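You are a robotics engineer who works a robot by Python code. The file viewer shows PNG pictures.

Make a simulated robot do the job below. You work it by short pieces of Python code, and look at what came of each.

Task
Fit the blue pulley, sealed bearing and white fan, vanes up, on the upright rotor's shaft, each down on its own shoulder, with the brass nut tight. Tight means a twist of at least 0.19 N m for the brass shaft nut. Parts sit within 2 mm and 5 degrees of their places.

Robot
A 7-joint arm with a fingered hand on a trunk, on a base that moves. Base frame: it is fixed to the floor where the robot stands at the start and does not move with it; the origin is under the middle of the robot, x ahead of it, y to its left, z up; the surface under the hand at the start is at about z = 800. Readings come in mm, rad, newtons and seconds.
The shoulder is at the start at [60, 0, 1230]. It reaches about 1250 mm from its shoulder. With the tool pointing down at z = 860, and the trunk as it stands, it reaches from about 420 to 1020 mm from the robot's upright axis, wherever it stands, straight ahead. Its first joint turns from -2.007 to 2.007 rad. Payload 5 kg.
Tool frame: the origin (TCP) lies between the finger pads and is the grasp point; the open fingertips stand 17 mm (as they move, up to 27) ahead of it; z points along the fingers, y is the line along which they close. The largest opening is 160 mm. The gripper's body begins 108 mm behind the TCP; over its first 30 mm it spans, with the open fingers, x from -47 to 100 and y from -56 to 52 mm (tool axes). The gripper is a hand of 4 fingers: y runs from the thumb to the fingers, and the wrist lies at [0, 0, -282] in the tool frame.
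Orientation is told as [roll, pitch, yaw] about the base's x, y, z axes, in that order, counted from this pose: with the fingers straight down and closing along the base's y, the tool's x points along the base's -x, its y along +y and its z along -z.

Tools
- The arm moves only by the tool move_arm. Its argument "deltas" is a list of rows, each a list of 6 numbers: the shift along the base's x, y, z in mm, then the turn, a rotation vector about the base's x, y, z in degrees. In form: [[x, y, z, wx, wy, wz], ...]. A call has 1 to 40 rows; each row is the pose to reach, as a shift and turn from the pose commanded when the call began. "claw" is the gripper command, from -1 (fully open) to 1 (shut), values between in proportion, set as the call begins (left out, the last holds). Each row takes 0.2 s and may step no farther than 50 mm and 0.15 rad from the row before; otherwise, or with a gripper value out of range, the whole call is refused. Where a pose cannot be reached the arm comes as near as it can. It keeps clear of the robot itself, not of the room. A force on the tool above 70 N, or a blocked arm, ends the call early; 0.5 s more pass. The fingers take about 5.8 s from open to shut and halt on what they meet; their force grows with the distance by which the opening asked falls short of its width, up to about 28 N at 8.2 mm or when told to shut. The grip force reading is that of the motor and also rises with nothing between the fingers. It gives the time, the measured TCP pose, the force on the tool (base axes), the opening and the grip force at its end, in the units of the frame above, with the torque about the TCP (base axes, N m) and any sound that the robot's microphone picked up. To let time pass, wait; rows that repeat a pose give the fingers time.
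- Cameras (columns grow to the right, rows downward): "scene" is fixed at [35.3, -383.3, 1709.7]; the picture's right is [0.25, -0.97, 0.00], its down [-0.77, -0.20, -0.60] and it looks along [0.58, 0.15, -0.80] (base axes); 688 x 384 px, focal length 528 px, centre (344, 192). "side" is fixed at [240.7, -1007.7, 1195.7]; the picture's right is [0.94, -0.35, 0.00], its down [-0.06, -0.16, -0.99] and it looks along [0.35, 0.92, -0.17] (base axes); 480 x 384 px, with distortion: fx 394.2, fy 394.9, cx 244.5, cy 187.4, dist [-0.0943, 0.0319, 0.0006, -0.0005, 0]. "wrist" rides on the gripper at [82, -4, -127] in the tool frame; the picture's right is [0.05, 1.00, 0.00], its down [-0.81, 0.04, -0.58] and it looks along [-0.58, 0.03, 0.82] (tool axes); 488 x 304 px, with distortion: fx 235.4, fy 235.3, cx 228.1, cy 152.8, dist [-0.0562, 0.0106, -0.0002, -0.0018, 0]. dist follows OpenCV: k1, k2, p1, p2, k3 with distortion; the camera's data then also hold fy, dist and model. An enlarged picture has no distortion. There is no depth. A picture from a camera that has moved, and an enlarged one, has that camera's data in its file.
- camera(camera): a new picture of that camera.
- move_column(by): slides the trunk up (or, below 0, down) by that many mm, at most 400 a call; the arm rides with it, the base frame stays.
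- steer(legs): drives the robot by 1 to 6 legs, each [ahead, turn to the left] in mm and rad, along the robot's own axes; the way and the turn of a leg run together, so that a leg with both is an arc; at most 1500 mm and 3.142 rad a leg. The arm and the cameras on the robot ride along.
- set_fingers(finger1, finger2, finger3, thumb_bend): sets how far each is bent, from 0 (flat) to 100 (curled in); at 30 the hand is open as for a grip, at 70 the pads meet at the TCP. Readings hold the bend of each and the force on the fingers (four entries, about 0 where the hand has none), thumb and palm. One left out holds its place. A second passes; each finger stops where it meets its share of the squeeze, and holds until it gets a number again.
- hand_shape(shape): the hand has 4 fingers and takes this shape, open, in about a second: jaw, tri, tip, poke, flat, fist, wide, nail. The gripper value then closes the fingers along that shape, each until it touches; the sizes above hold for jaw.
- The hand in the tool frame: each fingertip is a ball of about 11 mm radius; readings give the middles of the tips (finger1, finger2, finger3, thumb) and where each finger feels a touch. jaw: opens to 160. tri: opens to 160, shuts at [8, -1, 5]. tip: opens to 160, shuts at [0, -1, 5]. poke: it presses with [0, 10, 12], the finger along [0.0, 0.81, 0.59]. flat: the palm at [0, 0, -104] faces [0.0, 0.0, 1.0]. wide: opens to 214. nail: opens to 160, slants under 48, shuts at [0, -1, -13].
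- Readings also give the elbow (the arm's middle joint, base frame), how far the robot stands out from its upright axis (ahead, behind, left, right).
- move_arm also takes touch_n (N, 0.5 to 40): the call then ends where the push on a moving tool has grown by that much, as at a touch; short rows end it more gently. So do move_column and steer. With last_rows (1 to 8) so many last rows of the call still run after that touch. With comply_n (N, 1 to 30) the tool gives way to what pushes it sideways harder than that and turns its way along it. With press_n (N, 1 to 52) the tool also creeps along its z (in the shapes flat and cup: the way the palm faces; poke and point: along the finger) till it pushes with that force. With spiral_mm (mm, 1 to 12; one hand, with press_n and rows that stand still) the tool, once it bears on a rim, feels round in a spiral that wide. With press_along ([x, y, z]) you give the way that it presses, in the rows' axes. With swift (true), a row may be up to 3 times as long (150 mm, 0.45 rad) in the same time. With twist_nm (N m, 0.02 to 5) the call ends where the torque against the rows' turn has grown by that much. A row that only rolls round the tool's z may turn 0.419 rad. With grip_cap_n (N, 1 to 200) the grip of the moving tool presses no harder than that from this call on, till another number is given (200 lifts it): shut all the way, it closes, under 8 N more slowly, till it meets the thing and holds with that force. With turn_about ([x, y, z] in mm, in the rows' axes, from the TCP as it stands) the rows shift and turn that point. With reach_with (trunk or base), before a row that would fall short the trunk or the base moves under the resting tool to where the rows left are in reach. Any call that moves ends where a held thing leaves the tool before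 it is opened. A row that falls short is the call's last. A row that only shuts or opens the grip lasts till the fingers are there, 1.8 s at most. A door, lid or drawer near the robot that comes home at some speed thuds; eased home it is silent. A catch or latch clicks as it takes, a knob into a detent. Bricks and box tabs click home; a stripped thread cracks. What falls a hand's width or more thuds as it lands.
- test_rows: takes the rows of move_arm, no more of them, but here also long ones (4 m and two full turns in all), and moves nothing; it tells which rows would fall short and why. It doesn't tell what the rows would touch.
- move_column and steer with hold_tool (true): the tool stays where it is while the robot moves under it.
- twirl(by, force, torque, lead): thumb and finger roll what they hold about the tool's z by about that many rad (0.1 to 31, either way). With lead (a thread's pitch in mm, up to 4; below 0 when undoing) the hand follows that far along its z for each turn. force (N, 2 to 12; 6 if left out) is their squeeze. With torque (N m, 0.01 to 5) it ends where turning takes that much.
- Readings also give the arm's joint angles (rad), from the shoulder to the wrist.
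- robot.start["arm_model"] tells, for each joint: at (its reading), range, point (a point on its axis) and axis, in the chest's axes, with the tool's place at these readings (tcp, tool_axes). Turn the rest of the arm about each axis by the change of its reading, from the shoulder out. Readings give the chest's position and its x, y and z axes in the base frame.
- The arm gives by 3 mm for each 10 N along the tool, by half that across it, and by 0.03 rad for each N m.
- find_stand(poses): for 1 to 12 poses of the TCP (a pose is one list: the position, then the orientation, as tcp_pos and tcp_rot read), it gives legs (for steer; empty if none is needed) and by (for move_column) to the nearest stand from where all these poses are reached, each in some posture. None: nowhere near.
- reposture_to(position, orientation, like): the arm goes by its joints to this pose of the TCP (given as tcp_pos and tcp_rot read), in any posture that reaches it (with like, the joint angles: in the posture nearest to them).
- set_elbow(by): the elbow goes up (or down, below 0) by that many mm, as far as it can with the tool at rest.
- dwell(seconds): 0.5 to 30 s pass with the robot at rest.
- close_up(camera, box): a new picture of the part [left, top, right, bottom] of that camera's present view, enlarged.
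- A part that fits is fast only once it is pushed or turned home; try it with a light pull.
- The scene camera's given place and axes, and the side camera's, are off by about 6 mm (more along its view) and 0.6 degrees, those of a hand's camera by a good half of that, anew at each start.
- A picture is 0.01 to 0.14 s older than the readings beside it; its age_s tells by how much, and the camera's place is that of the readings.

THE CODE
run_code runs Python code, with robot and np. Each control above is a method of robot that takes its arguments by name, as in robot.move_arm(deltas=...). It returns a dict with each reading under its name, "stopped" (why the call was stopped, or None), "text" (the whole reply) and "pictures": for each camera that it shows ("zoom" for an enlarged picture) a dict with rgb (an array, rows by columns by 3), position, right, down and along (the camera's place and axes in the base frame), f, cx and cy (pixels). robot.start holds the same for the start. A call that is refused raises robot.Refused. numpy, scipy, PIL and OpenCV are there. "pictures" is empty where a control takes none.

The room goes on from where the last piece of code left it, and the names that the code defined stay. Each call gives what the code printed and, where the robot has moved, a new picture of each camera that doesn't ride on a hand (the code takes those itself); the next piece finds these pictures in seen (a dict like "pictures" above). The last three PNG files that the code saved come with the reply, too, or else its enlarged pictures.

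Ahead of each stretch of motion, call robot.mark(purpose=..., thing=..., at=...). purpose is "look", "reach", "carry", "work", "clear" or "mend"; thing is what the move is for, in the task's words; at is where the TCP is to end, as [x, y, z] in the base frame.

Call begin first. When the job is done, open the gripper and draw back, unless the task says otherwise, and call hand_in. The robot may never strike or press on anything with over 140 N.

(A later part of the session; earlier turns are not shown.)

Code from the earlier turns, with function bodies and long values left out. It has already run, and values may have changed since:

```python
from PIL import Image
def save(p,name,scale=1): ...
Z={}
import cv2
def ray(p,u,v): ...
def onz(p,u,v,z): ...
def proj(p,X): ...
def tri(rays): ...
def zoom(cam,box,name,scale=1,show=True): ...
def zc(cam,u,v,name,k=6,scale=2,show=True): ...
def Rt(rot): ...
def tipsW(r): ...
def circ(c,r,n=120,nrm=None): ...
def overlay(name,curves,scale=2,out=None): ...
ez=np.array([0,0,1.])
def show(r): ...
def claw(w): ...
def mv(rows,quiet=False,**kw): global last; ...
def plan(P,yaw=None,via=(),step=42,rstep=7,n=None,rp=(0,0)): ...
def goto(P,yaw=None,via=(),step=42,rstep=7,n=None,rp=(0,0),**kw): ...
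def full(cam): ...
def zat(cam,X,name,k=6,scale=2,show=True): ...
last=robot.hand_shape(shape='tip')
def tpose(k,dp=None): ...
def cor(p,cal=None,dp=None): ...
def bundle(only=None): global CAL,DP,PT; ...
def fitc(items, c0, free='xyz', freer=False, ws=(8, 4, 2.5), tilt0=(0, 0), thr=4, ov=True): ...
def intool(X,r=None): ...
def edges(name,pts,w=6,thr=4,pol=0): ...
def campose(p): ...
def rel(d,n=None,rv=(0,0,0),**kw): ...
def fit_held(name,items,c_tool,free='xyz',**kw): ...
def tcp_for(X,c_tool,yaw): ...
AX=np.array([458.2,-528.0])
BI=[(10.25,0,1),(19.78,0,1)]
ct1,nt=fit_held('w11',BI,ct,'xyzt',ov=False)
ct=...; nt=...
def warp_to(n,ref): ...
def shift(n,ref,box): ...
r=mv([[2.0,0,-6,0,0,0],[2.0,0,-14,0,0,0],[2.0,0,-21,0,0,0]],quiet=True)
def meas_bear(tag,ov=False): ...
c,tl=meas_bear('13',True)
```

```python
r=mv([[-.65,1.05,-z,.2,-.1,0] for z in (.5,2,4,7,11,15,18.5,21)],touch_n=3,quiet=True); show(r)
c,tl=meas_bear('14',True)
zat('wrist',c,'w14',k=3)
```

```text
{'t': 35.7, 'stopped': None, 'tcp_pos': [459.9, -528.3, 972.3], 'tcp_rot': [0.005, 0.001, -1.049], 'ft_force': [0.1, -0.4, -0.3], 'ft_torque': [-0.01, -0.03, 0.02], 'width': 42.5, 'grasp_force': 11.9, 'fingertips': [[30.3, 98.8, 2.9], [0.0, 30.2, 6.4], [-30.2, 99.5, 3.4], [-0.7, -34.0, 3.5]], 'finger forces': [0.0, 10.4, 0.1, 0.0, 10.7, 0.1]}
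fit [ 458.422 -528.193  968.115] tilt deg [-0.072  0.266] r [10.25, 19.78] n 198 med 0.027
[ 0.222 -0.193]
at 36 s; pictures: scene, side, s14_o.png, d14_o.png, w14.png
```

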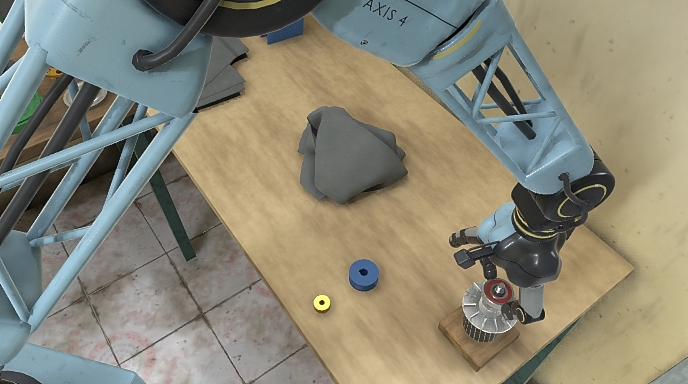

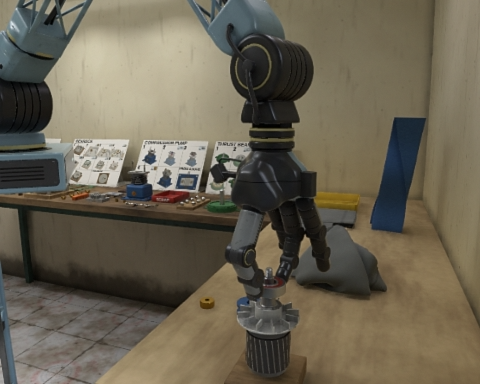

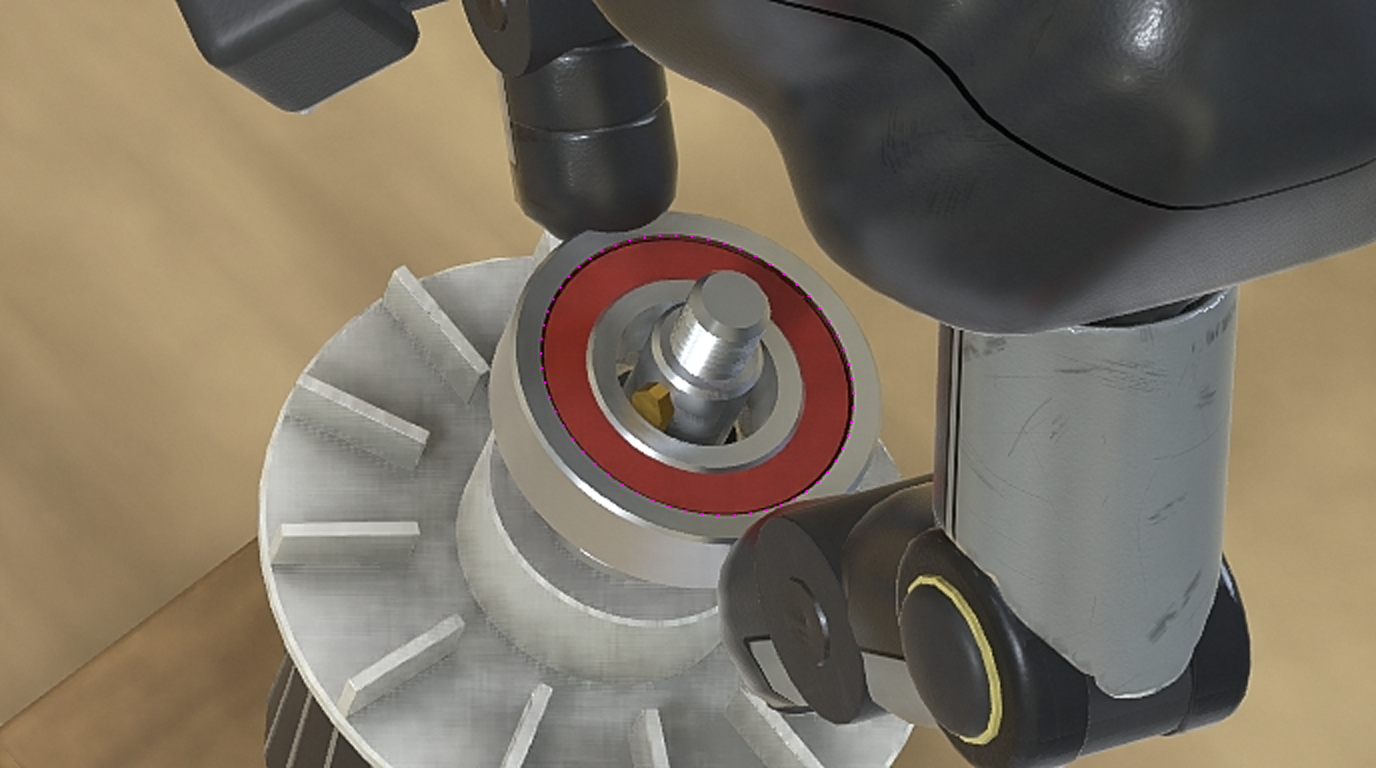

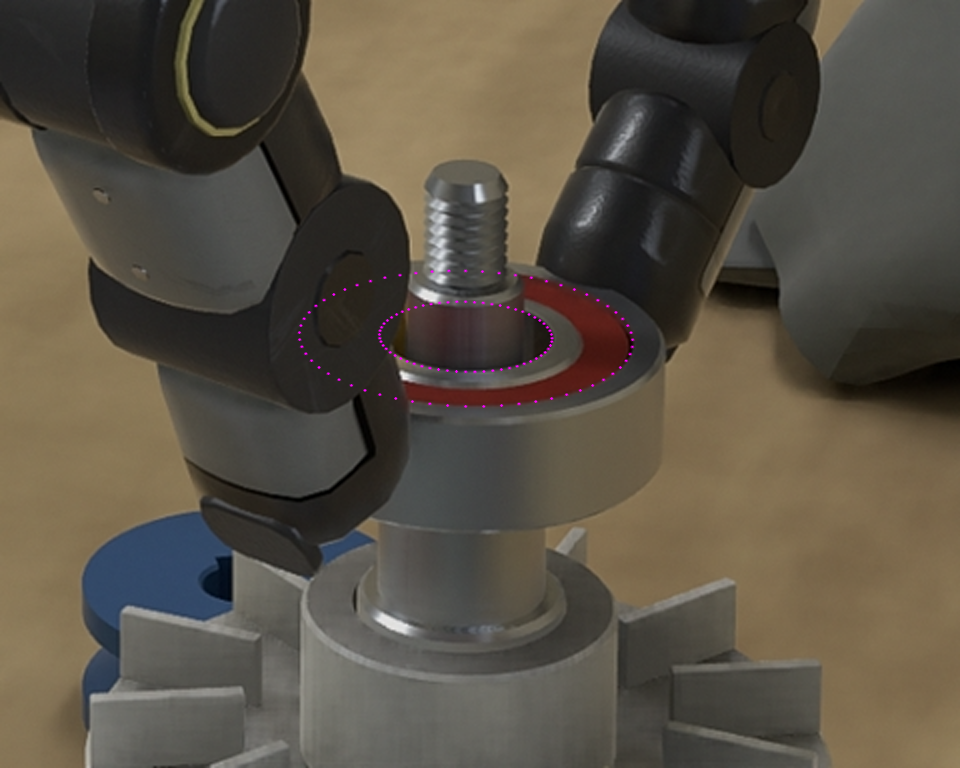

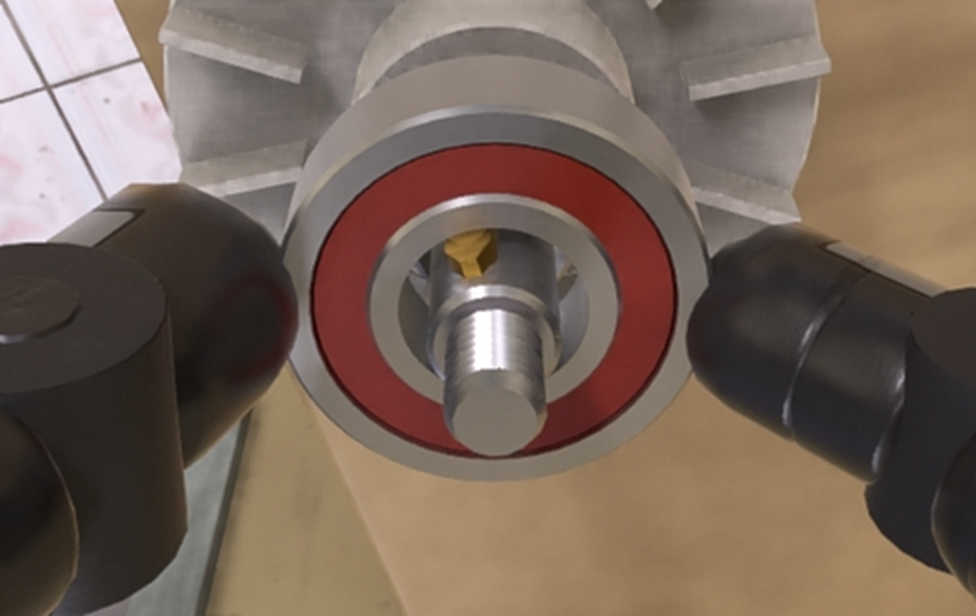

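```python
r=mv([[-.25,.25,-z,0,0,0] for z in (1.2,2.5,4,7,10,13,16,18,19.5,21)],touch_n=6)
c,tl=meas_bear('15',True)
zat('wrist',c+8*ez,'w15',k=3)
```

```text
t: 37.9
tcp_pos: [459.5, -526.7, 953.7]
tcp_rot: [0.005, -0.001, -1.049]
ft_force: [-0.1, -0.1, 2.9]
ft_torque: [0.06, -0.02, 0.0]
width: 42.1
grasp_force: 12.1
shape: tip
bend: [23.0, 60.0, 23.0, 59.0]
finger forces: [0.0, 10.9, 0.0, 0.0, 11.2, 0.1]
fingertips: [[30.3, 98.8, 2.9], [0.0, 30.2, 6.4], [-30.2, 99.5, 3.4], [-0.7, -34.0, 3.5]]
touch: [-, [1.4, 23.7, 6.2], -, [-0.1, -24.9, 3.6]]
joint angles: [0.829, 0.707, -0.124, 1.812, 0.143, 0.632, -1.564]
elbow: [296.5, -264.8, 1580.4]
joints allow a turn about the tool's z of: [5.236, -2.443]
trunk travel left (down, up): [-585.0, 405.0]
robot x, y, heading: [-0.2, 1.1, -0.002]
stands out: [578.0, 310.0, 350.0, 596.0]
chest position: [-0.2, 0.2, 1229.1]
chest axes: [[1.0, 0.0, 0.0], [0.0, 1.0, 0.0001], [0.0, -0.0001, 1.0]]
fit [ 458.117 -527.643  949.861] tilt deg [0.037 0.475] r [10.25, 19.78] n 173 med 0.039
[-0.083  0.357]
at 38 s; pictures: scene, side, d15_o.png, s15_o.png, w15.png
```

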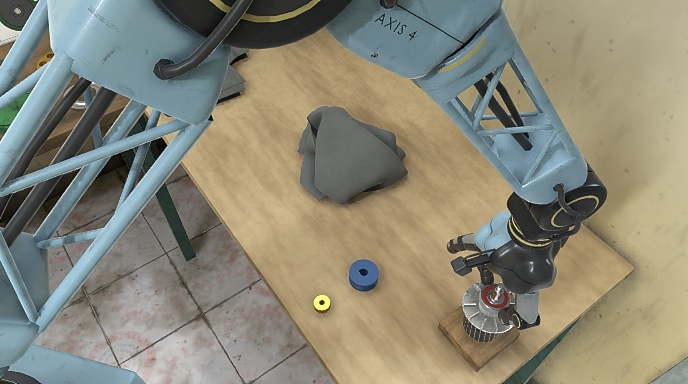

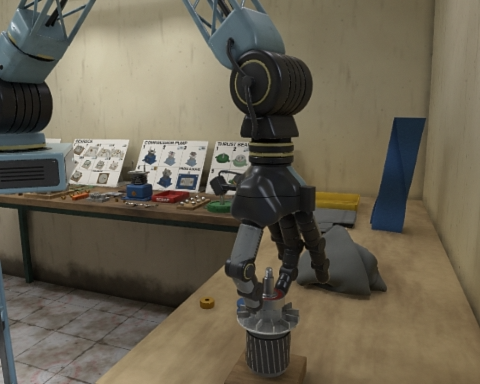

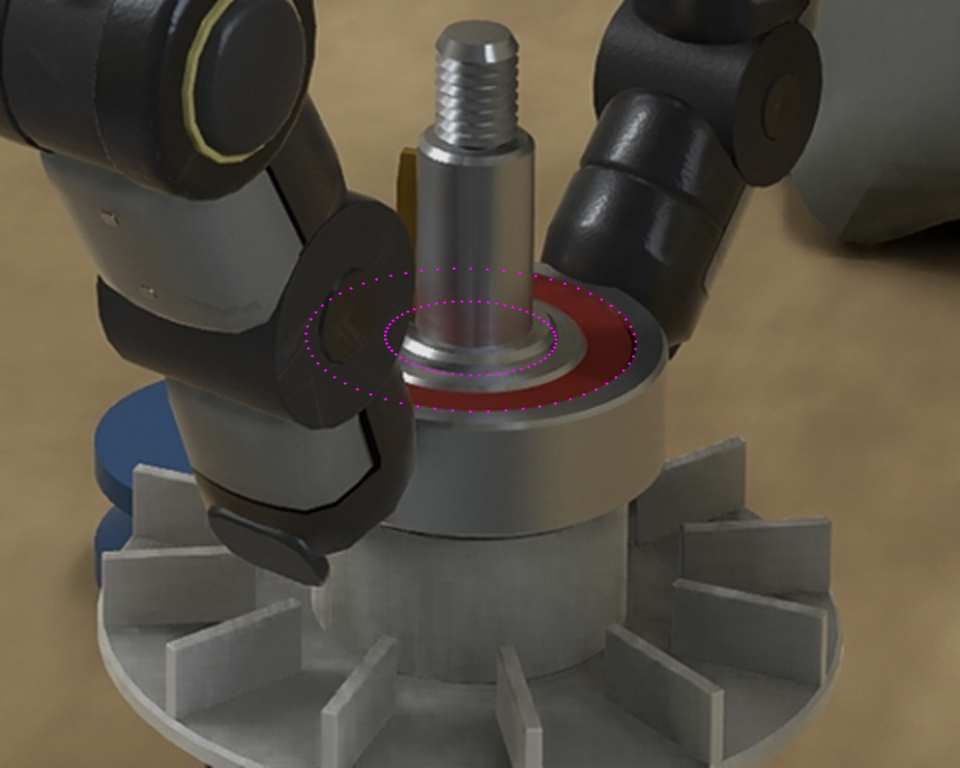

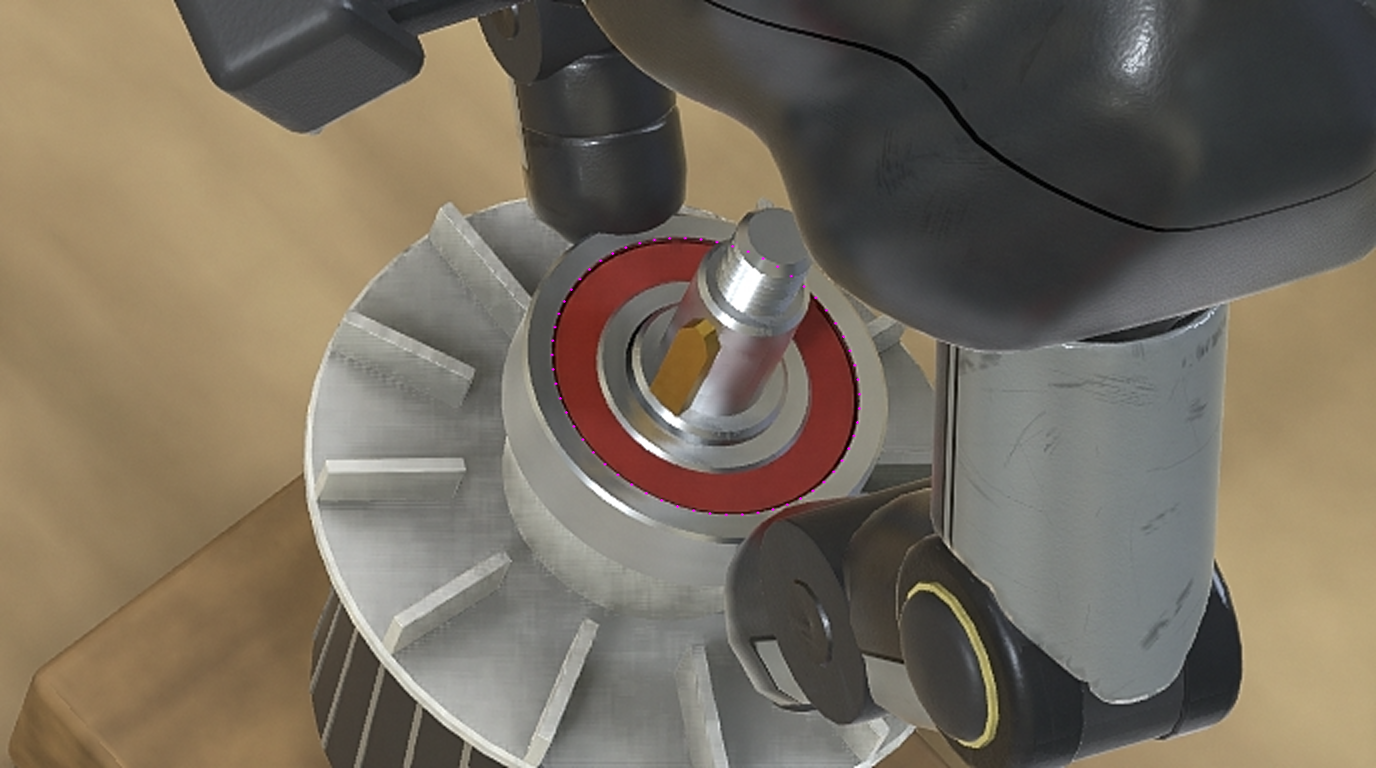

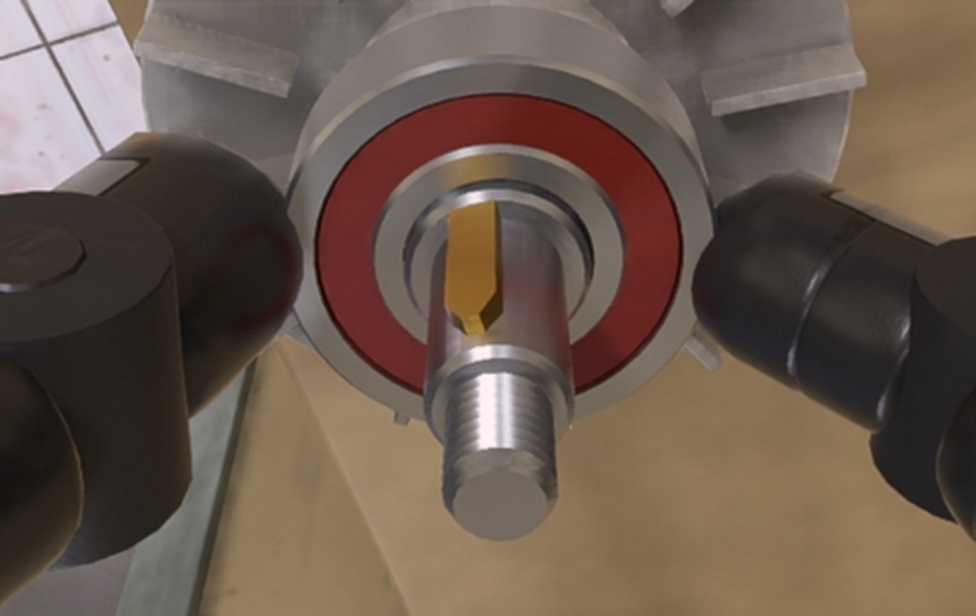

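```python
def az(v): return np.degrees(np.arctan2(v[1],v[0]))
p=cor(Z['s_shaft']); a,b_=onz(p,678/2,298/2,952),onz(p,704/2,324/2,952); m=(a+b_)/2
print('scene key',az(m[:2]-AX),np.linalg.norm(m[:2]-AX),np.linalg.norm(a-b_),az(b_-a)-90)
t8,_=fitc([('w8_tip',3.98,0,0)],[459,-527.5,988.5],'xy',True,ws=(16,8,3,2),ov=False)
h8,_=fitc([('w8_key',12.8,0,1,(20,220))],[t8[0],t8[1],934],'xy',True,ws=(8,4,2),ov=False)
p=cor(Z['w8_key'])
for (q1,q2,z) in [((420,158),(493,141),952),((417,332),(501,308),969),((445,357),(474,350),972.3)]:
    a,b_=onz(p,q1[0]/2,q1[1]/2,z),onz(p,q2[0]/2,q2[1]/2,z); m=(a+b_)/2-(h8+(t8-h8)*(z-934)/54.5)
    print('wrist key',az(m),np.linalg.norm(m),np.linalg.norm(a-b_),az(b_-a)+90)
zat('scene',PT['pul'],'s_pul2',show=False)
pc,_=fitc([('s_pul2',28,0,0,(-100,100)),('d_pul',28,0,0,(30,160)),('s_pul2',28,0,0,(130,250))],PT['pul'],'xyz',True,ws=(4,2,2),ov=False)
def rect(name,c,half=14,res=30,out=None,gain=1):
    p=cor(Z[name]); g=(np.arange(2*half*res)+.5)/res-half
    X,Y=np.meshgrid(g,-g); P=np.stack([X.ravel()+c[0],Y.ravel()+c[1],np.full(X.size,c[2])],1)
    uv=(proj(p,P)-.5).astype(np.float32).reshape(X.shape+(2,))
    im=cv2.remap(np.asarray(p['rgb']).astype(np.uint8),uv[...,0],uv[...,1],cv2.INTER_CUBIC)
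    im=np.clip(im*float(gain),0,255).astype(np.uint8)
    cv2.drawMarker(im,(half*res,half*res),(255,0,255),cv2.MARKER_CROSS,12,1)
    if out: Image.fromarray(im).save(out+'.png')
    return im
Image.fromarray(np.hstack([rect('s_pul2',pc,12,25,gain=1.8),rect('d_pul',pc,12,25,gain=2.5)])).save('kw.png')
```

```text
scene key 139.3749501911915 8.763607933369723 4.590723944427528 -218.8522876125956
fit [ 459.247 -528.126  988.5  ] tilt deg [0. 0.] r [4.03] n 114 med 0.019
fit [ 458.775 -527.354  934.   ] tilt deg [0. 0.] r [12.96] n 35 med 0.022
wrist key 140.71573152461818 8.973065847294647 4.730381310316482 137.64867436577788
wrist key 141.1304313318578 8.763199959490057 4.99220190402677 141.76941636680198
wrist key 140.57502713669876 9.00337571206467 1.656696486093648 139.03193314170534
fit [ 516.619 -306.754  824.009] tilt deg [0. 0.] r [28.05] n 151 med 0.035
at 38 s; pictures: kw.png
```

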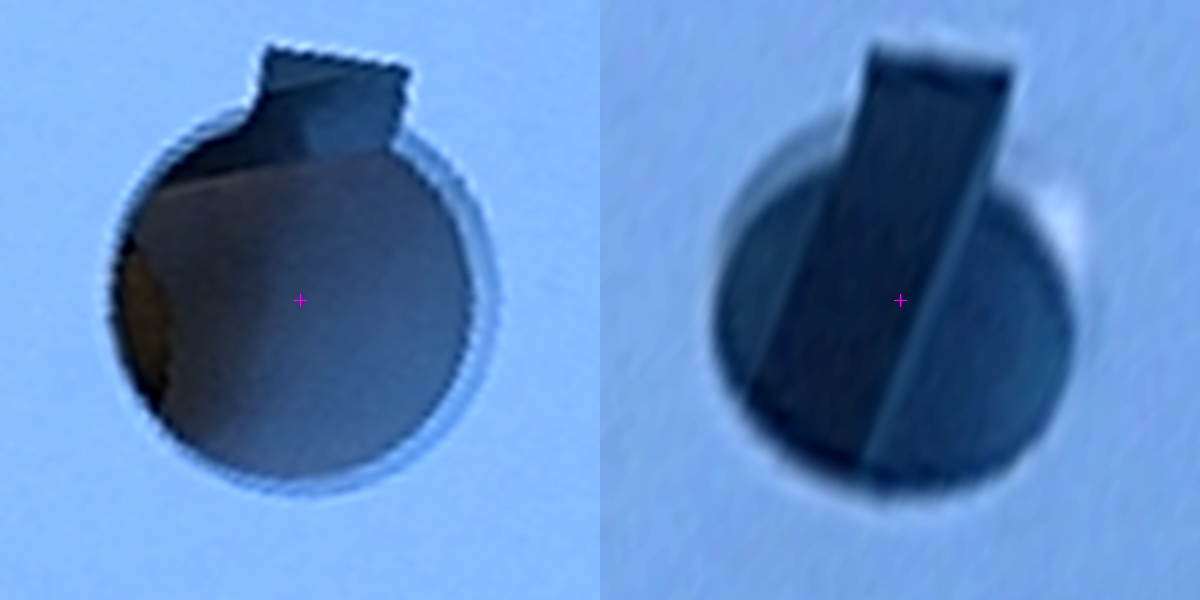

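```python
KEY=140.5
robot.mark(purpose='clear',thing='sealed bearing',at=[459.5,-526.7,1018])
r=mv([[0,0,z,0,0,0] for z in (.5,1,2,8,26,50,67)],claw=claw(71),quiet=True); show(r)
robot.mark(purpose='reach',thing='blue pulley',at=[517.3,-307,827])
r=goto([pc[0]+.8,pc[1]-.3,850],-115,via=[[480,-445,1040],[516,-310,960]],quiet=True); show(r)
zat('wrist',pc,'w16',k=3)
zat('scene',pc,'s16',show=False)
PI=[(28.03,0,0)]
ct,nt=fit_held('w16',PI,intool(pc),'xyz',ws=(10,5,2),thr=2)
zat('side',[458,-528,950],'d16',k=5)
```

```text
{'t': 41.9, 'stopped': None, 'tcp_pos': [457.8, -527.2, 1019.5], 'tcp_rot': [0.005, -0.001, -1.049], 'ft_force': [0.4, 0.5, -1.1], 'ft_torque': [0.02, -0.02, -0.04], 'width': 70.1, 'grasp_force': 0.1, 'fingertips': [[29.6, 125.0, -14.8], [-0.4, 46.0, 6.0], [-29.7, 124.1, -15.4], [-0.3, -48.5, 4.2]], 'finger forces': [0.1, 0.0, 0.1, 0.0, 0.1, 0.1]}
{'t': 44.4, 'stopped': None, 'tcp_pos': [518.8, -305.4, 850.7], 'tcp_rot': [-0.005, 0.007, -2.007], 'ft_force': [-0.2, 0.8, 0.7], 'ft_torque': [0.0, 0.0, -0.02], 'width': 70.9, 'grasp_force': 0.1, 'fingertips': [[29.6, 125.0, -14.8], [-0.4, 46.0, 6.0], [-29.7, 124.1, -15.4], [-0.3, -48.5, 4.2]], 'finger forces': [0.0, 0.0, 0.1, 0.0, 0.1, 0.0]}
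fit [ 517.279 -306.047  825.359] tilt deg [0. 0.] r [28.03] n 120 med 0.021
  in tool [-1.406 -0.979 25.337] up-axis in tool (deg) [ 0.401 -0.286]
at 44 s; pictures: scene, side, w16.png, w16_o.png, d16.png
```

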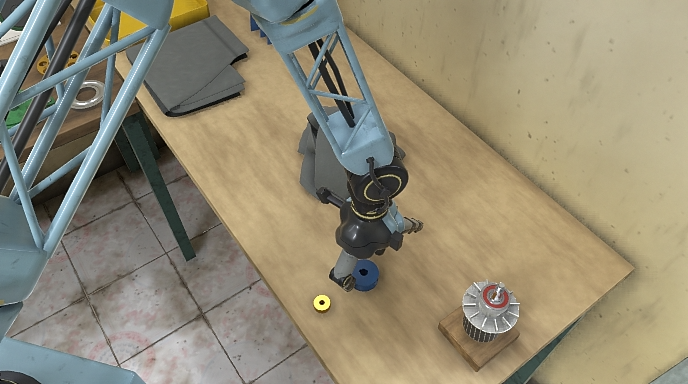

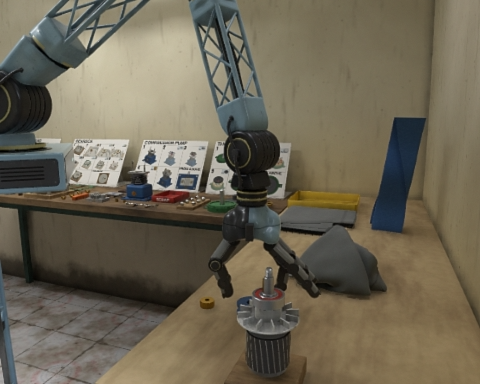

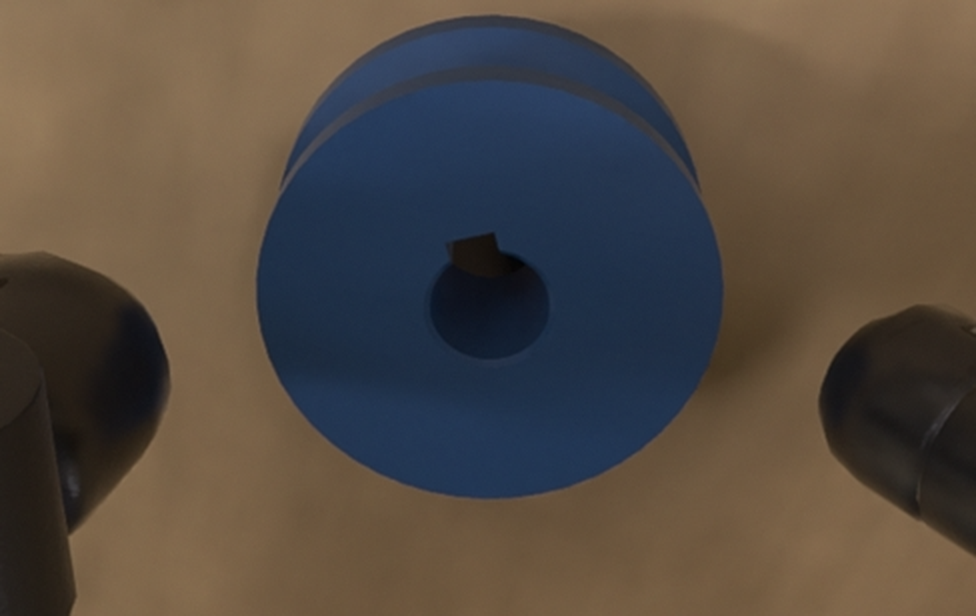

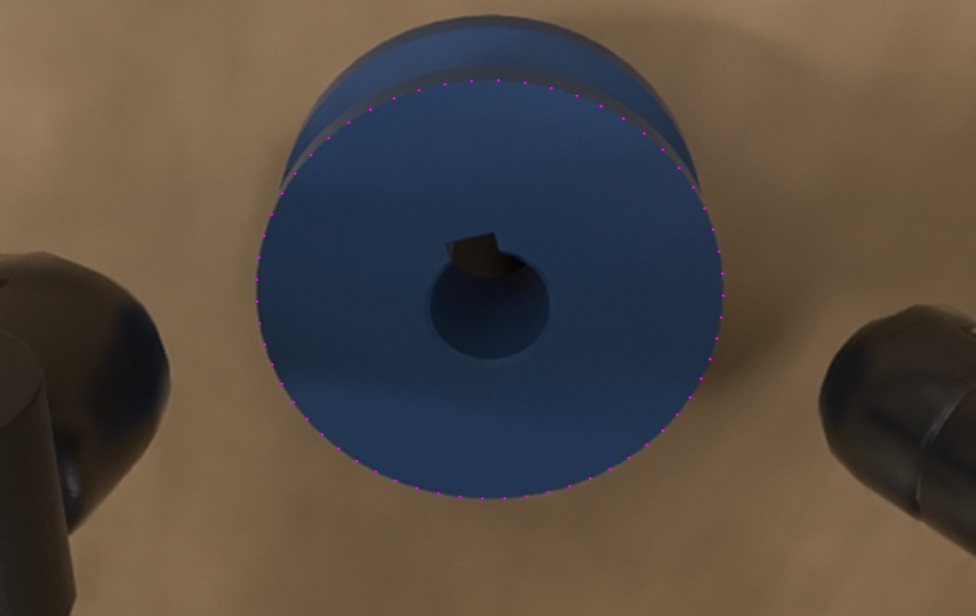

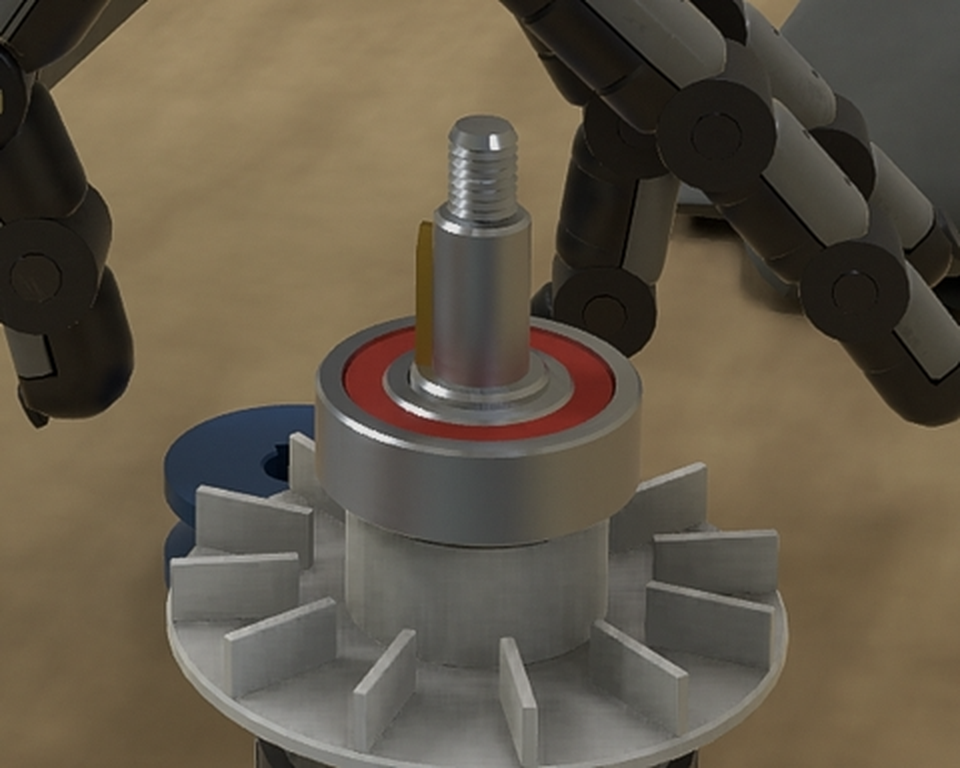

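```python
d=Rt(last['tcp_rot'])@(ct-[0,-.6,2.8])
r=mv([[d[0],d[1],d[2]*s,.2,-.3,0] for s in (.4,.8,1)],quiet=True); show(r)
zat('wrist',pc,'w17',k=2.6,show=False)
ct,nt=fit_held('w17',PI,[0,-.6,3],'xyz',ws=(10,5,2),thr=2,ov=False)
if abs(ct[0])<1.0 and 1.7<ct[2]<4.2:
    r=mv([[0]*6],claw=1,grip_cap_n=14)
    zat('wrist',pc,'w18',k=2.6)
    ct,nt=fit_held('w18',PI,ct,'xyzt',ws=(8,4,2),thr=2,ov=False)
zat('scene',pc,'s18')
```

```text
{'t': 45.3, 'stopped': None, 'tcp_pos': [517.7, -307.0, 825.5], 'tcp_rot': [0.001, 0.012, -2.009], 'ft_force': [0.3, 0.6, -0.4], 'ft_torque': [0.03, -0.01, 0.0], 'width': 70.9, 'grasp_force': 0.0, 'fingertips': [[29.6, 125.0, -14.8], [-0.4, 46.0, 6.0], [-29.7, 124.1, -15.4], [-0.3, -48.5, 4.2]], 'finger forces': [0.0, 0.0, 0.0, 0.0, 0.0, 0.0]}
fit [ 517.428 -306.678  822.592] tilt deg [0. 0.] r [28.03] n 120 med 0.018
  in tool [ 0.141 -0.386  2.909] up-axis in tool (deg) [0.688 0.057]
t: 47.0
tcp_pos: [517.8, -307.2, 825.3]
tcp_rot: [0.001, 0.012, -2.009]
ft_force: [-0.8, -0.3, -0.2]
mean force: [-0.3, 0.24, 0.04]
ft_torque: [-0.03, 0.0, -0.01]
width: 50.2
grasp_force: 14.0
shape: tip
bend: [11.0, 58.0, 12.0, 57.0]
finger forces: [0.0, 12.4, 0.0, 0.0, 12.8, 0.0]
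fingertips: [[30.1, 112.3, -4.0], [-0.2, 33.5, 6.3], [-29.7, 113.3, -6.5], [0.4, -38.0, 3.6]]
touch: [-, [0.6, 26.6, 6.4], -, [-1.0, -28.6, 4.1]]
joint angles: [0.454, 0.819, -0.169, 2.072, 0.492, 0.291, -0.606]
elbow: [409.7, -181.7, 1540.2]
joints allow a turn about the tool's z of: [4.189, -3.84]
trunk travel left (down, up): [-585.0, 405.0]
robot x, y, heading: [-0.2, 1.1, -0.002]
stands out: [649.0, 310.0, 350.0, 398.0]
chest position: [-0.2, 0.2, 1228.8]
chest axes: [[1.0, 0.0, -0.0001], [0.0, 1.0, 0.0001], [0.0001, -0.0001, 1.0]]
fit [ 517.418 -306.677  822.609] tilt deg [ 0.045 -0.088] r [28.03] n 108 med 0.021
  in tool [ 0.279 -0.57   2.694] up-axis in tool (deg) [0.627 0.135]
at 47 s; pictures: scene, side, w18.png, s18.png
```

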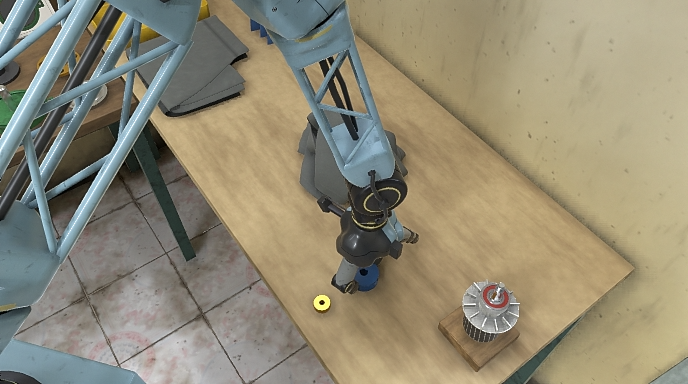

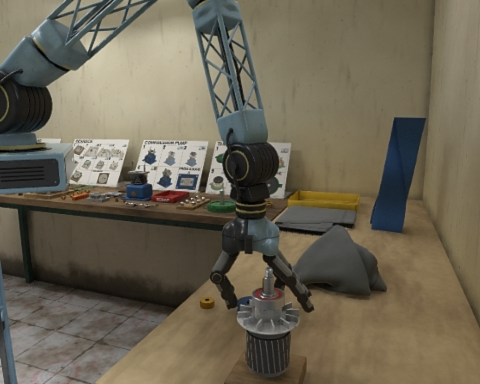

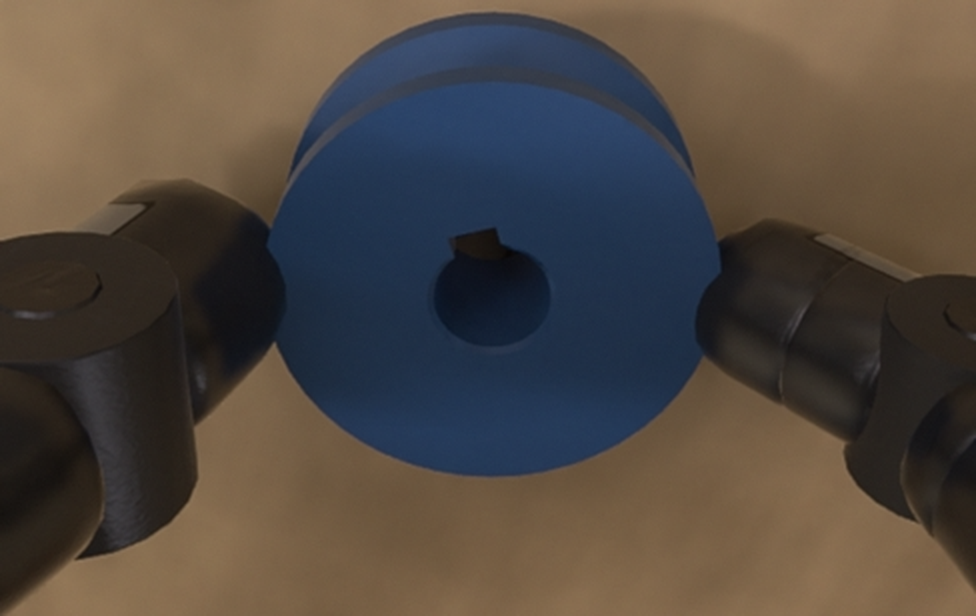

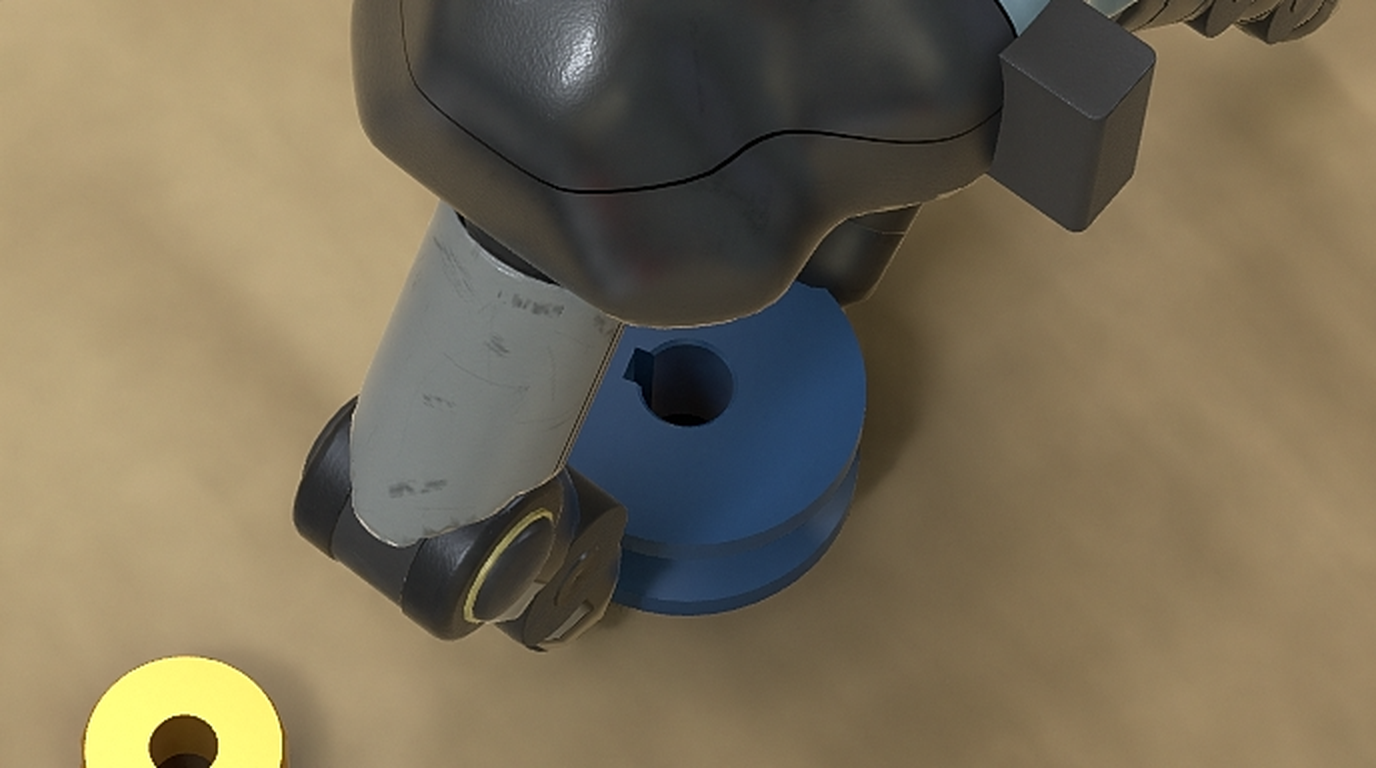

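```python
robot.mark(purpose='carry',thing='blue pulley',at=[459.5,-527.5,979])
r=mv([[0,0,z,0,0,0] for z in (3,10,20,30)],quiet=True); show(r)
zat('wrist',np.array(last['tcp_pos'])-3*ez,'w19',k=2.6,show=False)
ct1,nt=fit_held('w19',PI,ct,'xyzt',ws=(8,4,2),thr=2,ov=False)
if np.linalg.norm(ct1-ct)<1.2 and np.degrees(np.linalg.norm(nt[:2]))<4:
    ct=ct1; yaw=-115.1+59.6
    P=tcp_for([459.2,-527.6,988.5+24+6],ct,yaw)
    r=goto(P,yaw,via=[[516,-312,1010],[474,-470,1055]],step=40,rp=(.1,.6),quiet=True); show(r)
    C=np.array(last['tcp_pos'])
    zat('wrist',C-15*ez,'w20',k=2.2,show=False)
    ct,nt=fit_held('w20',PI,ct,'xyzt',ws=(8,4,2),thr=2,ov=False)
    zat('wrist',C-3*ez,'w20z',k=6)
    zat('side',C-28*ez,'d20',k=5)
    zat('scene',C-15*ez,'s20',k=6)
```

```text
{'t': 48.3, 'stopped': None, 'tcp_pos': [516.9, -306.1, 857.0], 'tcp_rot': [0.002, 0.012, -2.009], 'ft_force': [-0.4, 0.3, -3.1], 'ft_torque': [-0.01, 0.03, -0.02], 'width': 50.2, 'grasp_force': 14.5, 'fingertips': [[29.7, 102.5, 1.9], [0.1, 34.4, 5.9], [-29.5, 94.5, 4.2], [0.4, -38.0, 3.6]], 'finger forces': [0.1, 12.8, 0.0, 0.0, 12.8, 0.1]}
fit [ 516.608 -305.602  854.056] tilt deg [0.166 0.412] r [28.03] n 107 med 0.019
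  in tool [ 0.291 -0.482  2.947] up-axis in tool (deg) [1.131 0.09 ]
{'t': 51.1, 'stopped': None, 'tcp_pos': [460.5, -529.0, 1021.6], 'tcp_rot': [0.001, 0.01, -0.967], 'ft_force': [0.3, -0.2, -3.6], 'ft_torque': [0.0, 0.01, 0.01], 'width': 50.2, 'grasp_force': 13.6, 'fingertips': [[29.7, 102.5, 1.9], [0.1, 34.4, 5.9], [-29.5, 94.5, 4.2], [0.4, -38.0, 3.6]], 'finger forces': [0.0, 12.8, 0.0, 0.0, 13.0, 0.0]}
fit [ 460.012 -529.055 1018.532] tilt deg [-0.298  0.597] r [28.03] n 108 med 0.02
  in tool [ 0.201 -0.436  3.07 ] up-axis in tool (deg) [1.234 0.151]
at 51 s; pictures: scene, side, w20z.png, d20.png, s20.png
```

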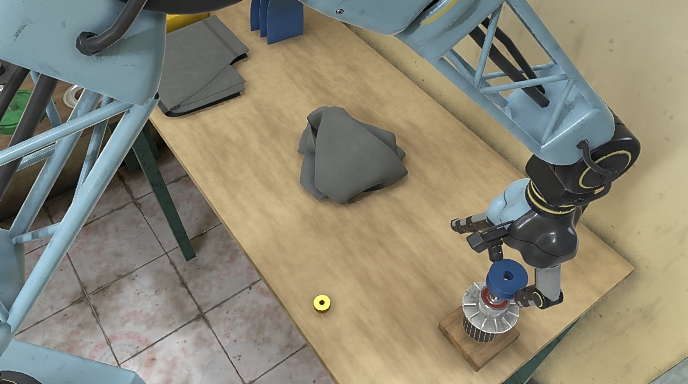

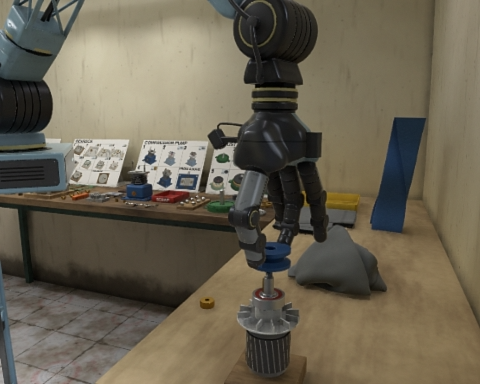

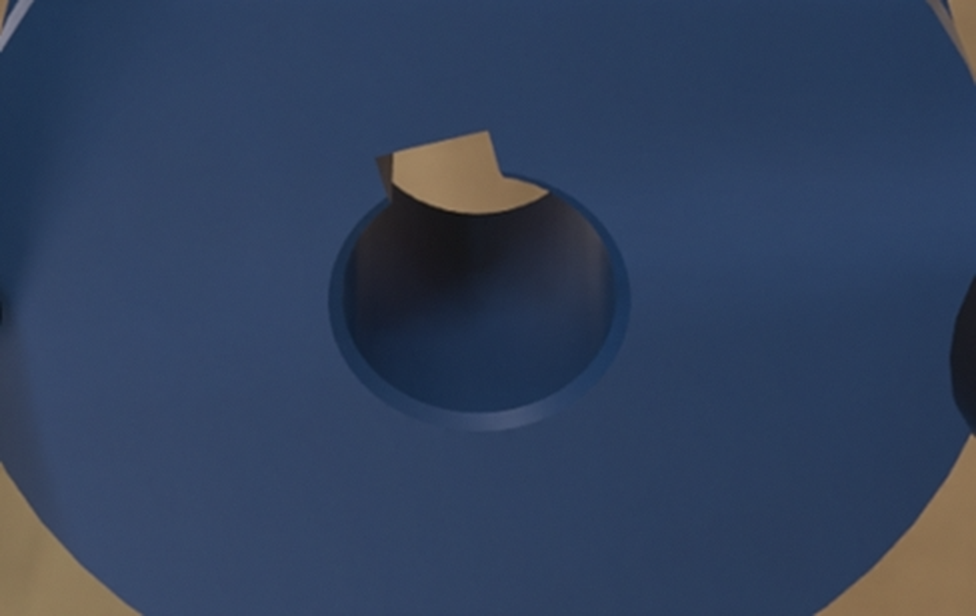

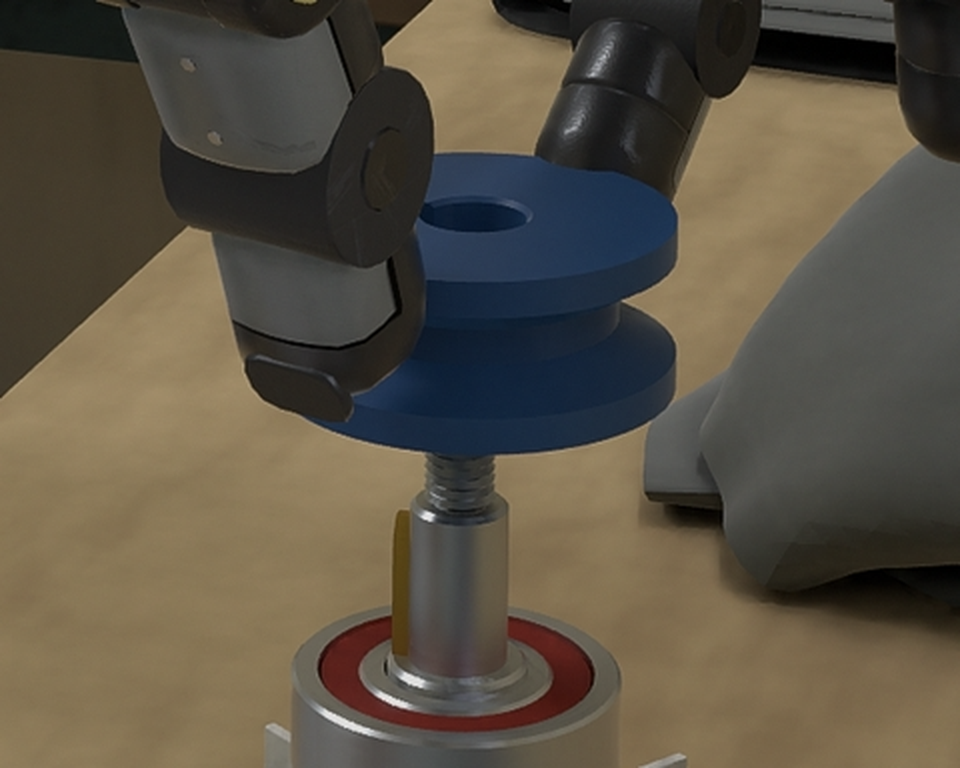

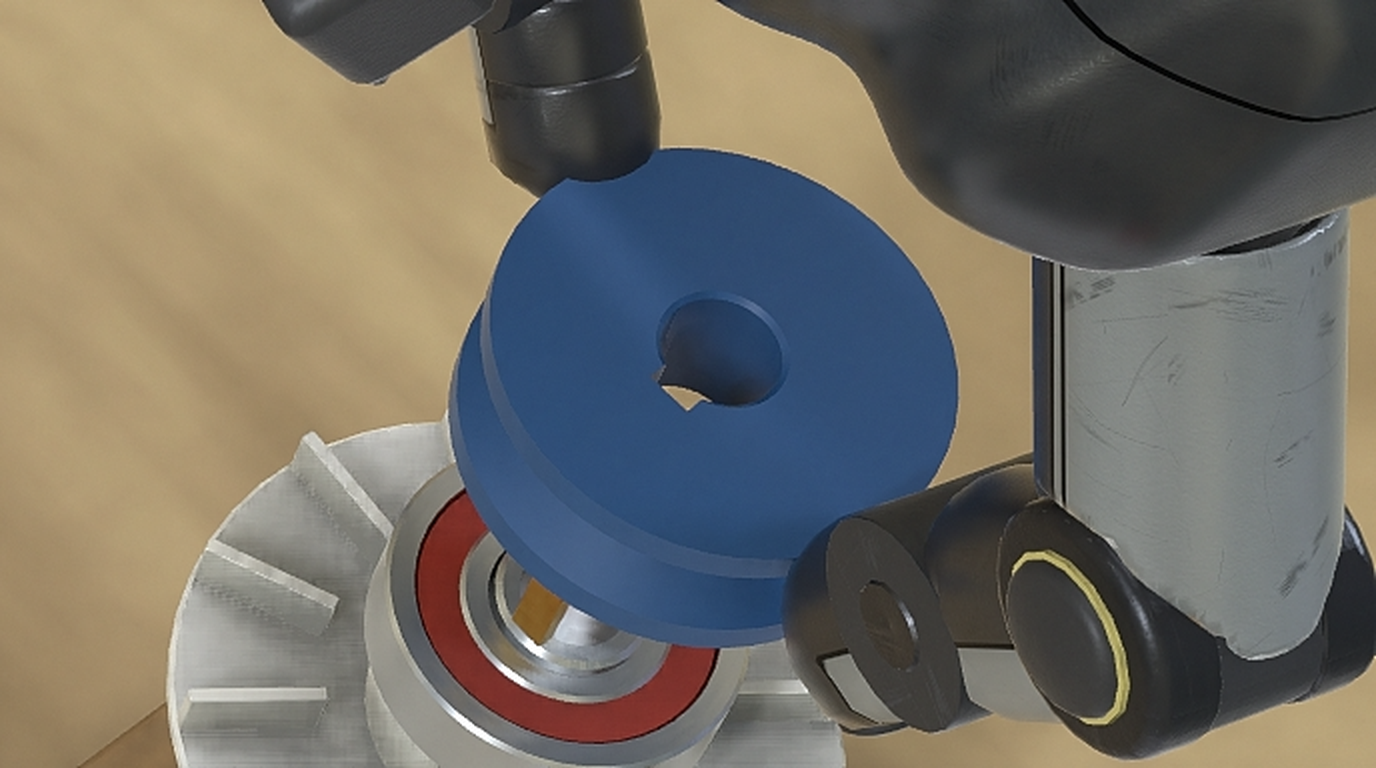

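```python
def fit_pul(tag,c0,ov=False):
    c,tl=fitc([('s'+tag,28.03,0,1,(240,380)),('d'+tag,28.03,0,1,(50,80)),('s'+tag,28.03,-24,1,(85,200)),('d'+tag,28.03,-24,1,(210,330))],c0,'xyz',ws=(10,5),ov=False,thr=2)
    c,tl=fitc([('s'+tag,28.03,0,1,(240,380)),('s'+tag,28.03,0,0,(55,200)),('d'+tag,28.03,0,1,(50,80)),('d'+tag,28.03,0,0,(230,350)),('s'+tag,28.03,-24,1,(85,200)),('d'+tag,28.03,-24,1,(210,330))],c,'xyzt',ws=(3,2,2),ov=ov,thr=2)
    print('top',c[:2]-AX,'bottom',c[:2]-24*tl-AX,c[2]-24); return c,tl
c,tl=fit_pul('20',[459.5,-529,1018.5],True)
p=cor(Z['s20']); a,b_=onz(p,652/2,376/2,c[2]),onz(p,688/2,409/2,c[2]); m=(a+b_)/2-c
print('scene keyway',az(m),np.linalg.norm(m),np.linalg.norm(a-b_),az(b_-a)+270)
cw=np.array(last['tcp_pos'])+Rt(last['tcp_rot'])@ct
p=cor(Z['w20z']); a,b_=onz(p,375/2,157/2,cw[2]),onz(p,488/2,130/2,cw[2]); m=(a+b_)/2-cw
print('wrist keyway',az(m),np.linalg.norm(m),np.linalg.norm(a-b_),az(b_-a)+90)
print(shift('d20','d_shaft',(190,50,300,160)))
p=cor(Z['s20']); a,b_=onz(p,513/2,620/2,952),onz(p,539/2,645/2,952); m=(a+b_)/2
print('scene key',az(m[:2]-AX))
```

```text
fit [ 459.184 -530.565 1018.592] tilt deg [0. 0.] r [28.03, 28.03] n 126 med 0.118
fit [ 459.24  -530.433 1018.481] tilt deg [-0.486  0.488] r [28.03, 28.03] n 210 med 0.061
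top [ 1.04  -2.433] bottom [ 1.243 -2.637] 994.4807232771398
scene keyway 142.3646215271822 9.582216057423606 5.71286207253272 142.77247173817324
wrist keyway 142.24864793686078 9.837866769448762 5.9830189557507945 142.5505927496085
((-0.8739987469361807, 0.061336417660243114), 0.40207762274477216)
scene key 140.08413581658718
at 51 s; pictures: s20_o.png, d20_o.png
```

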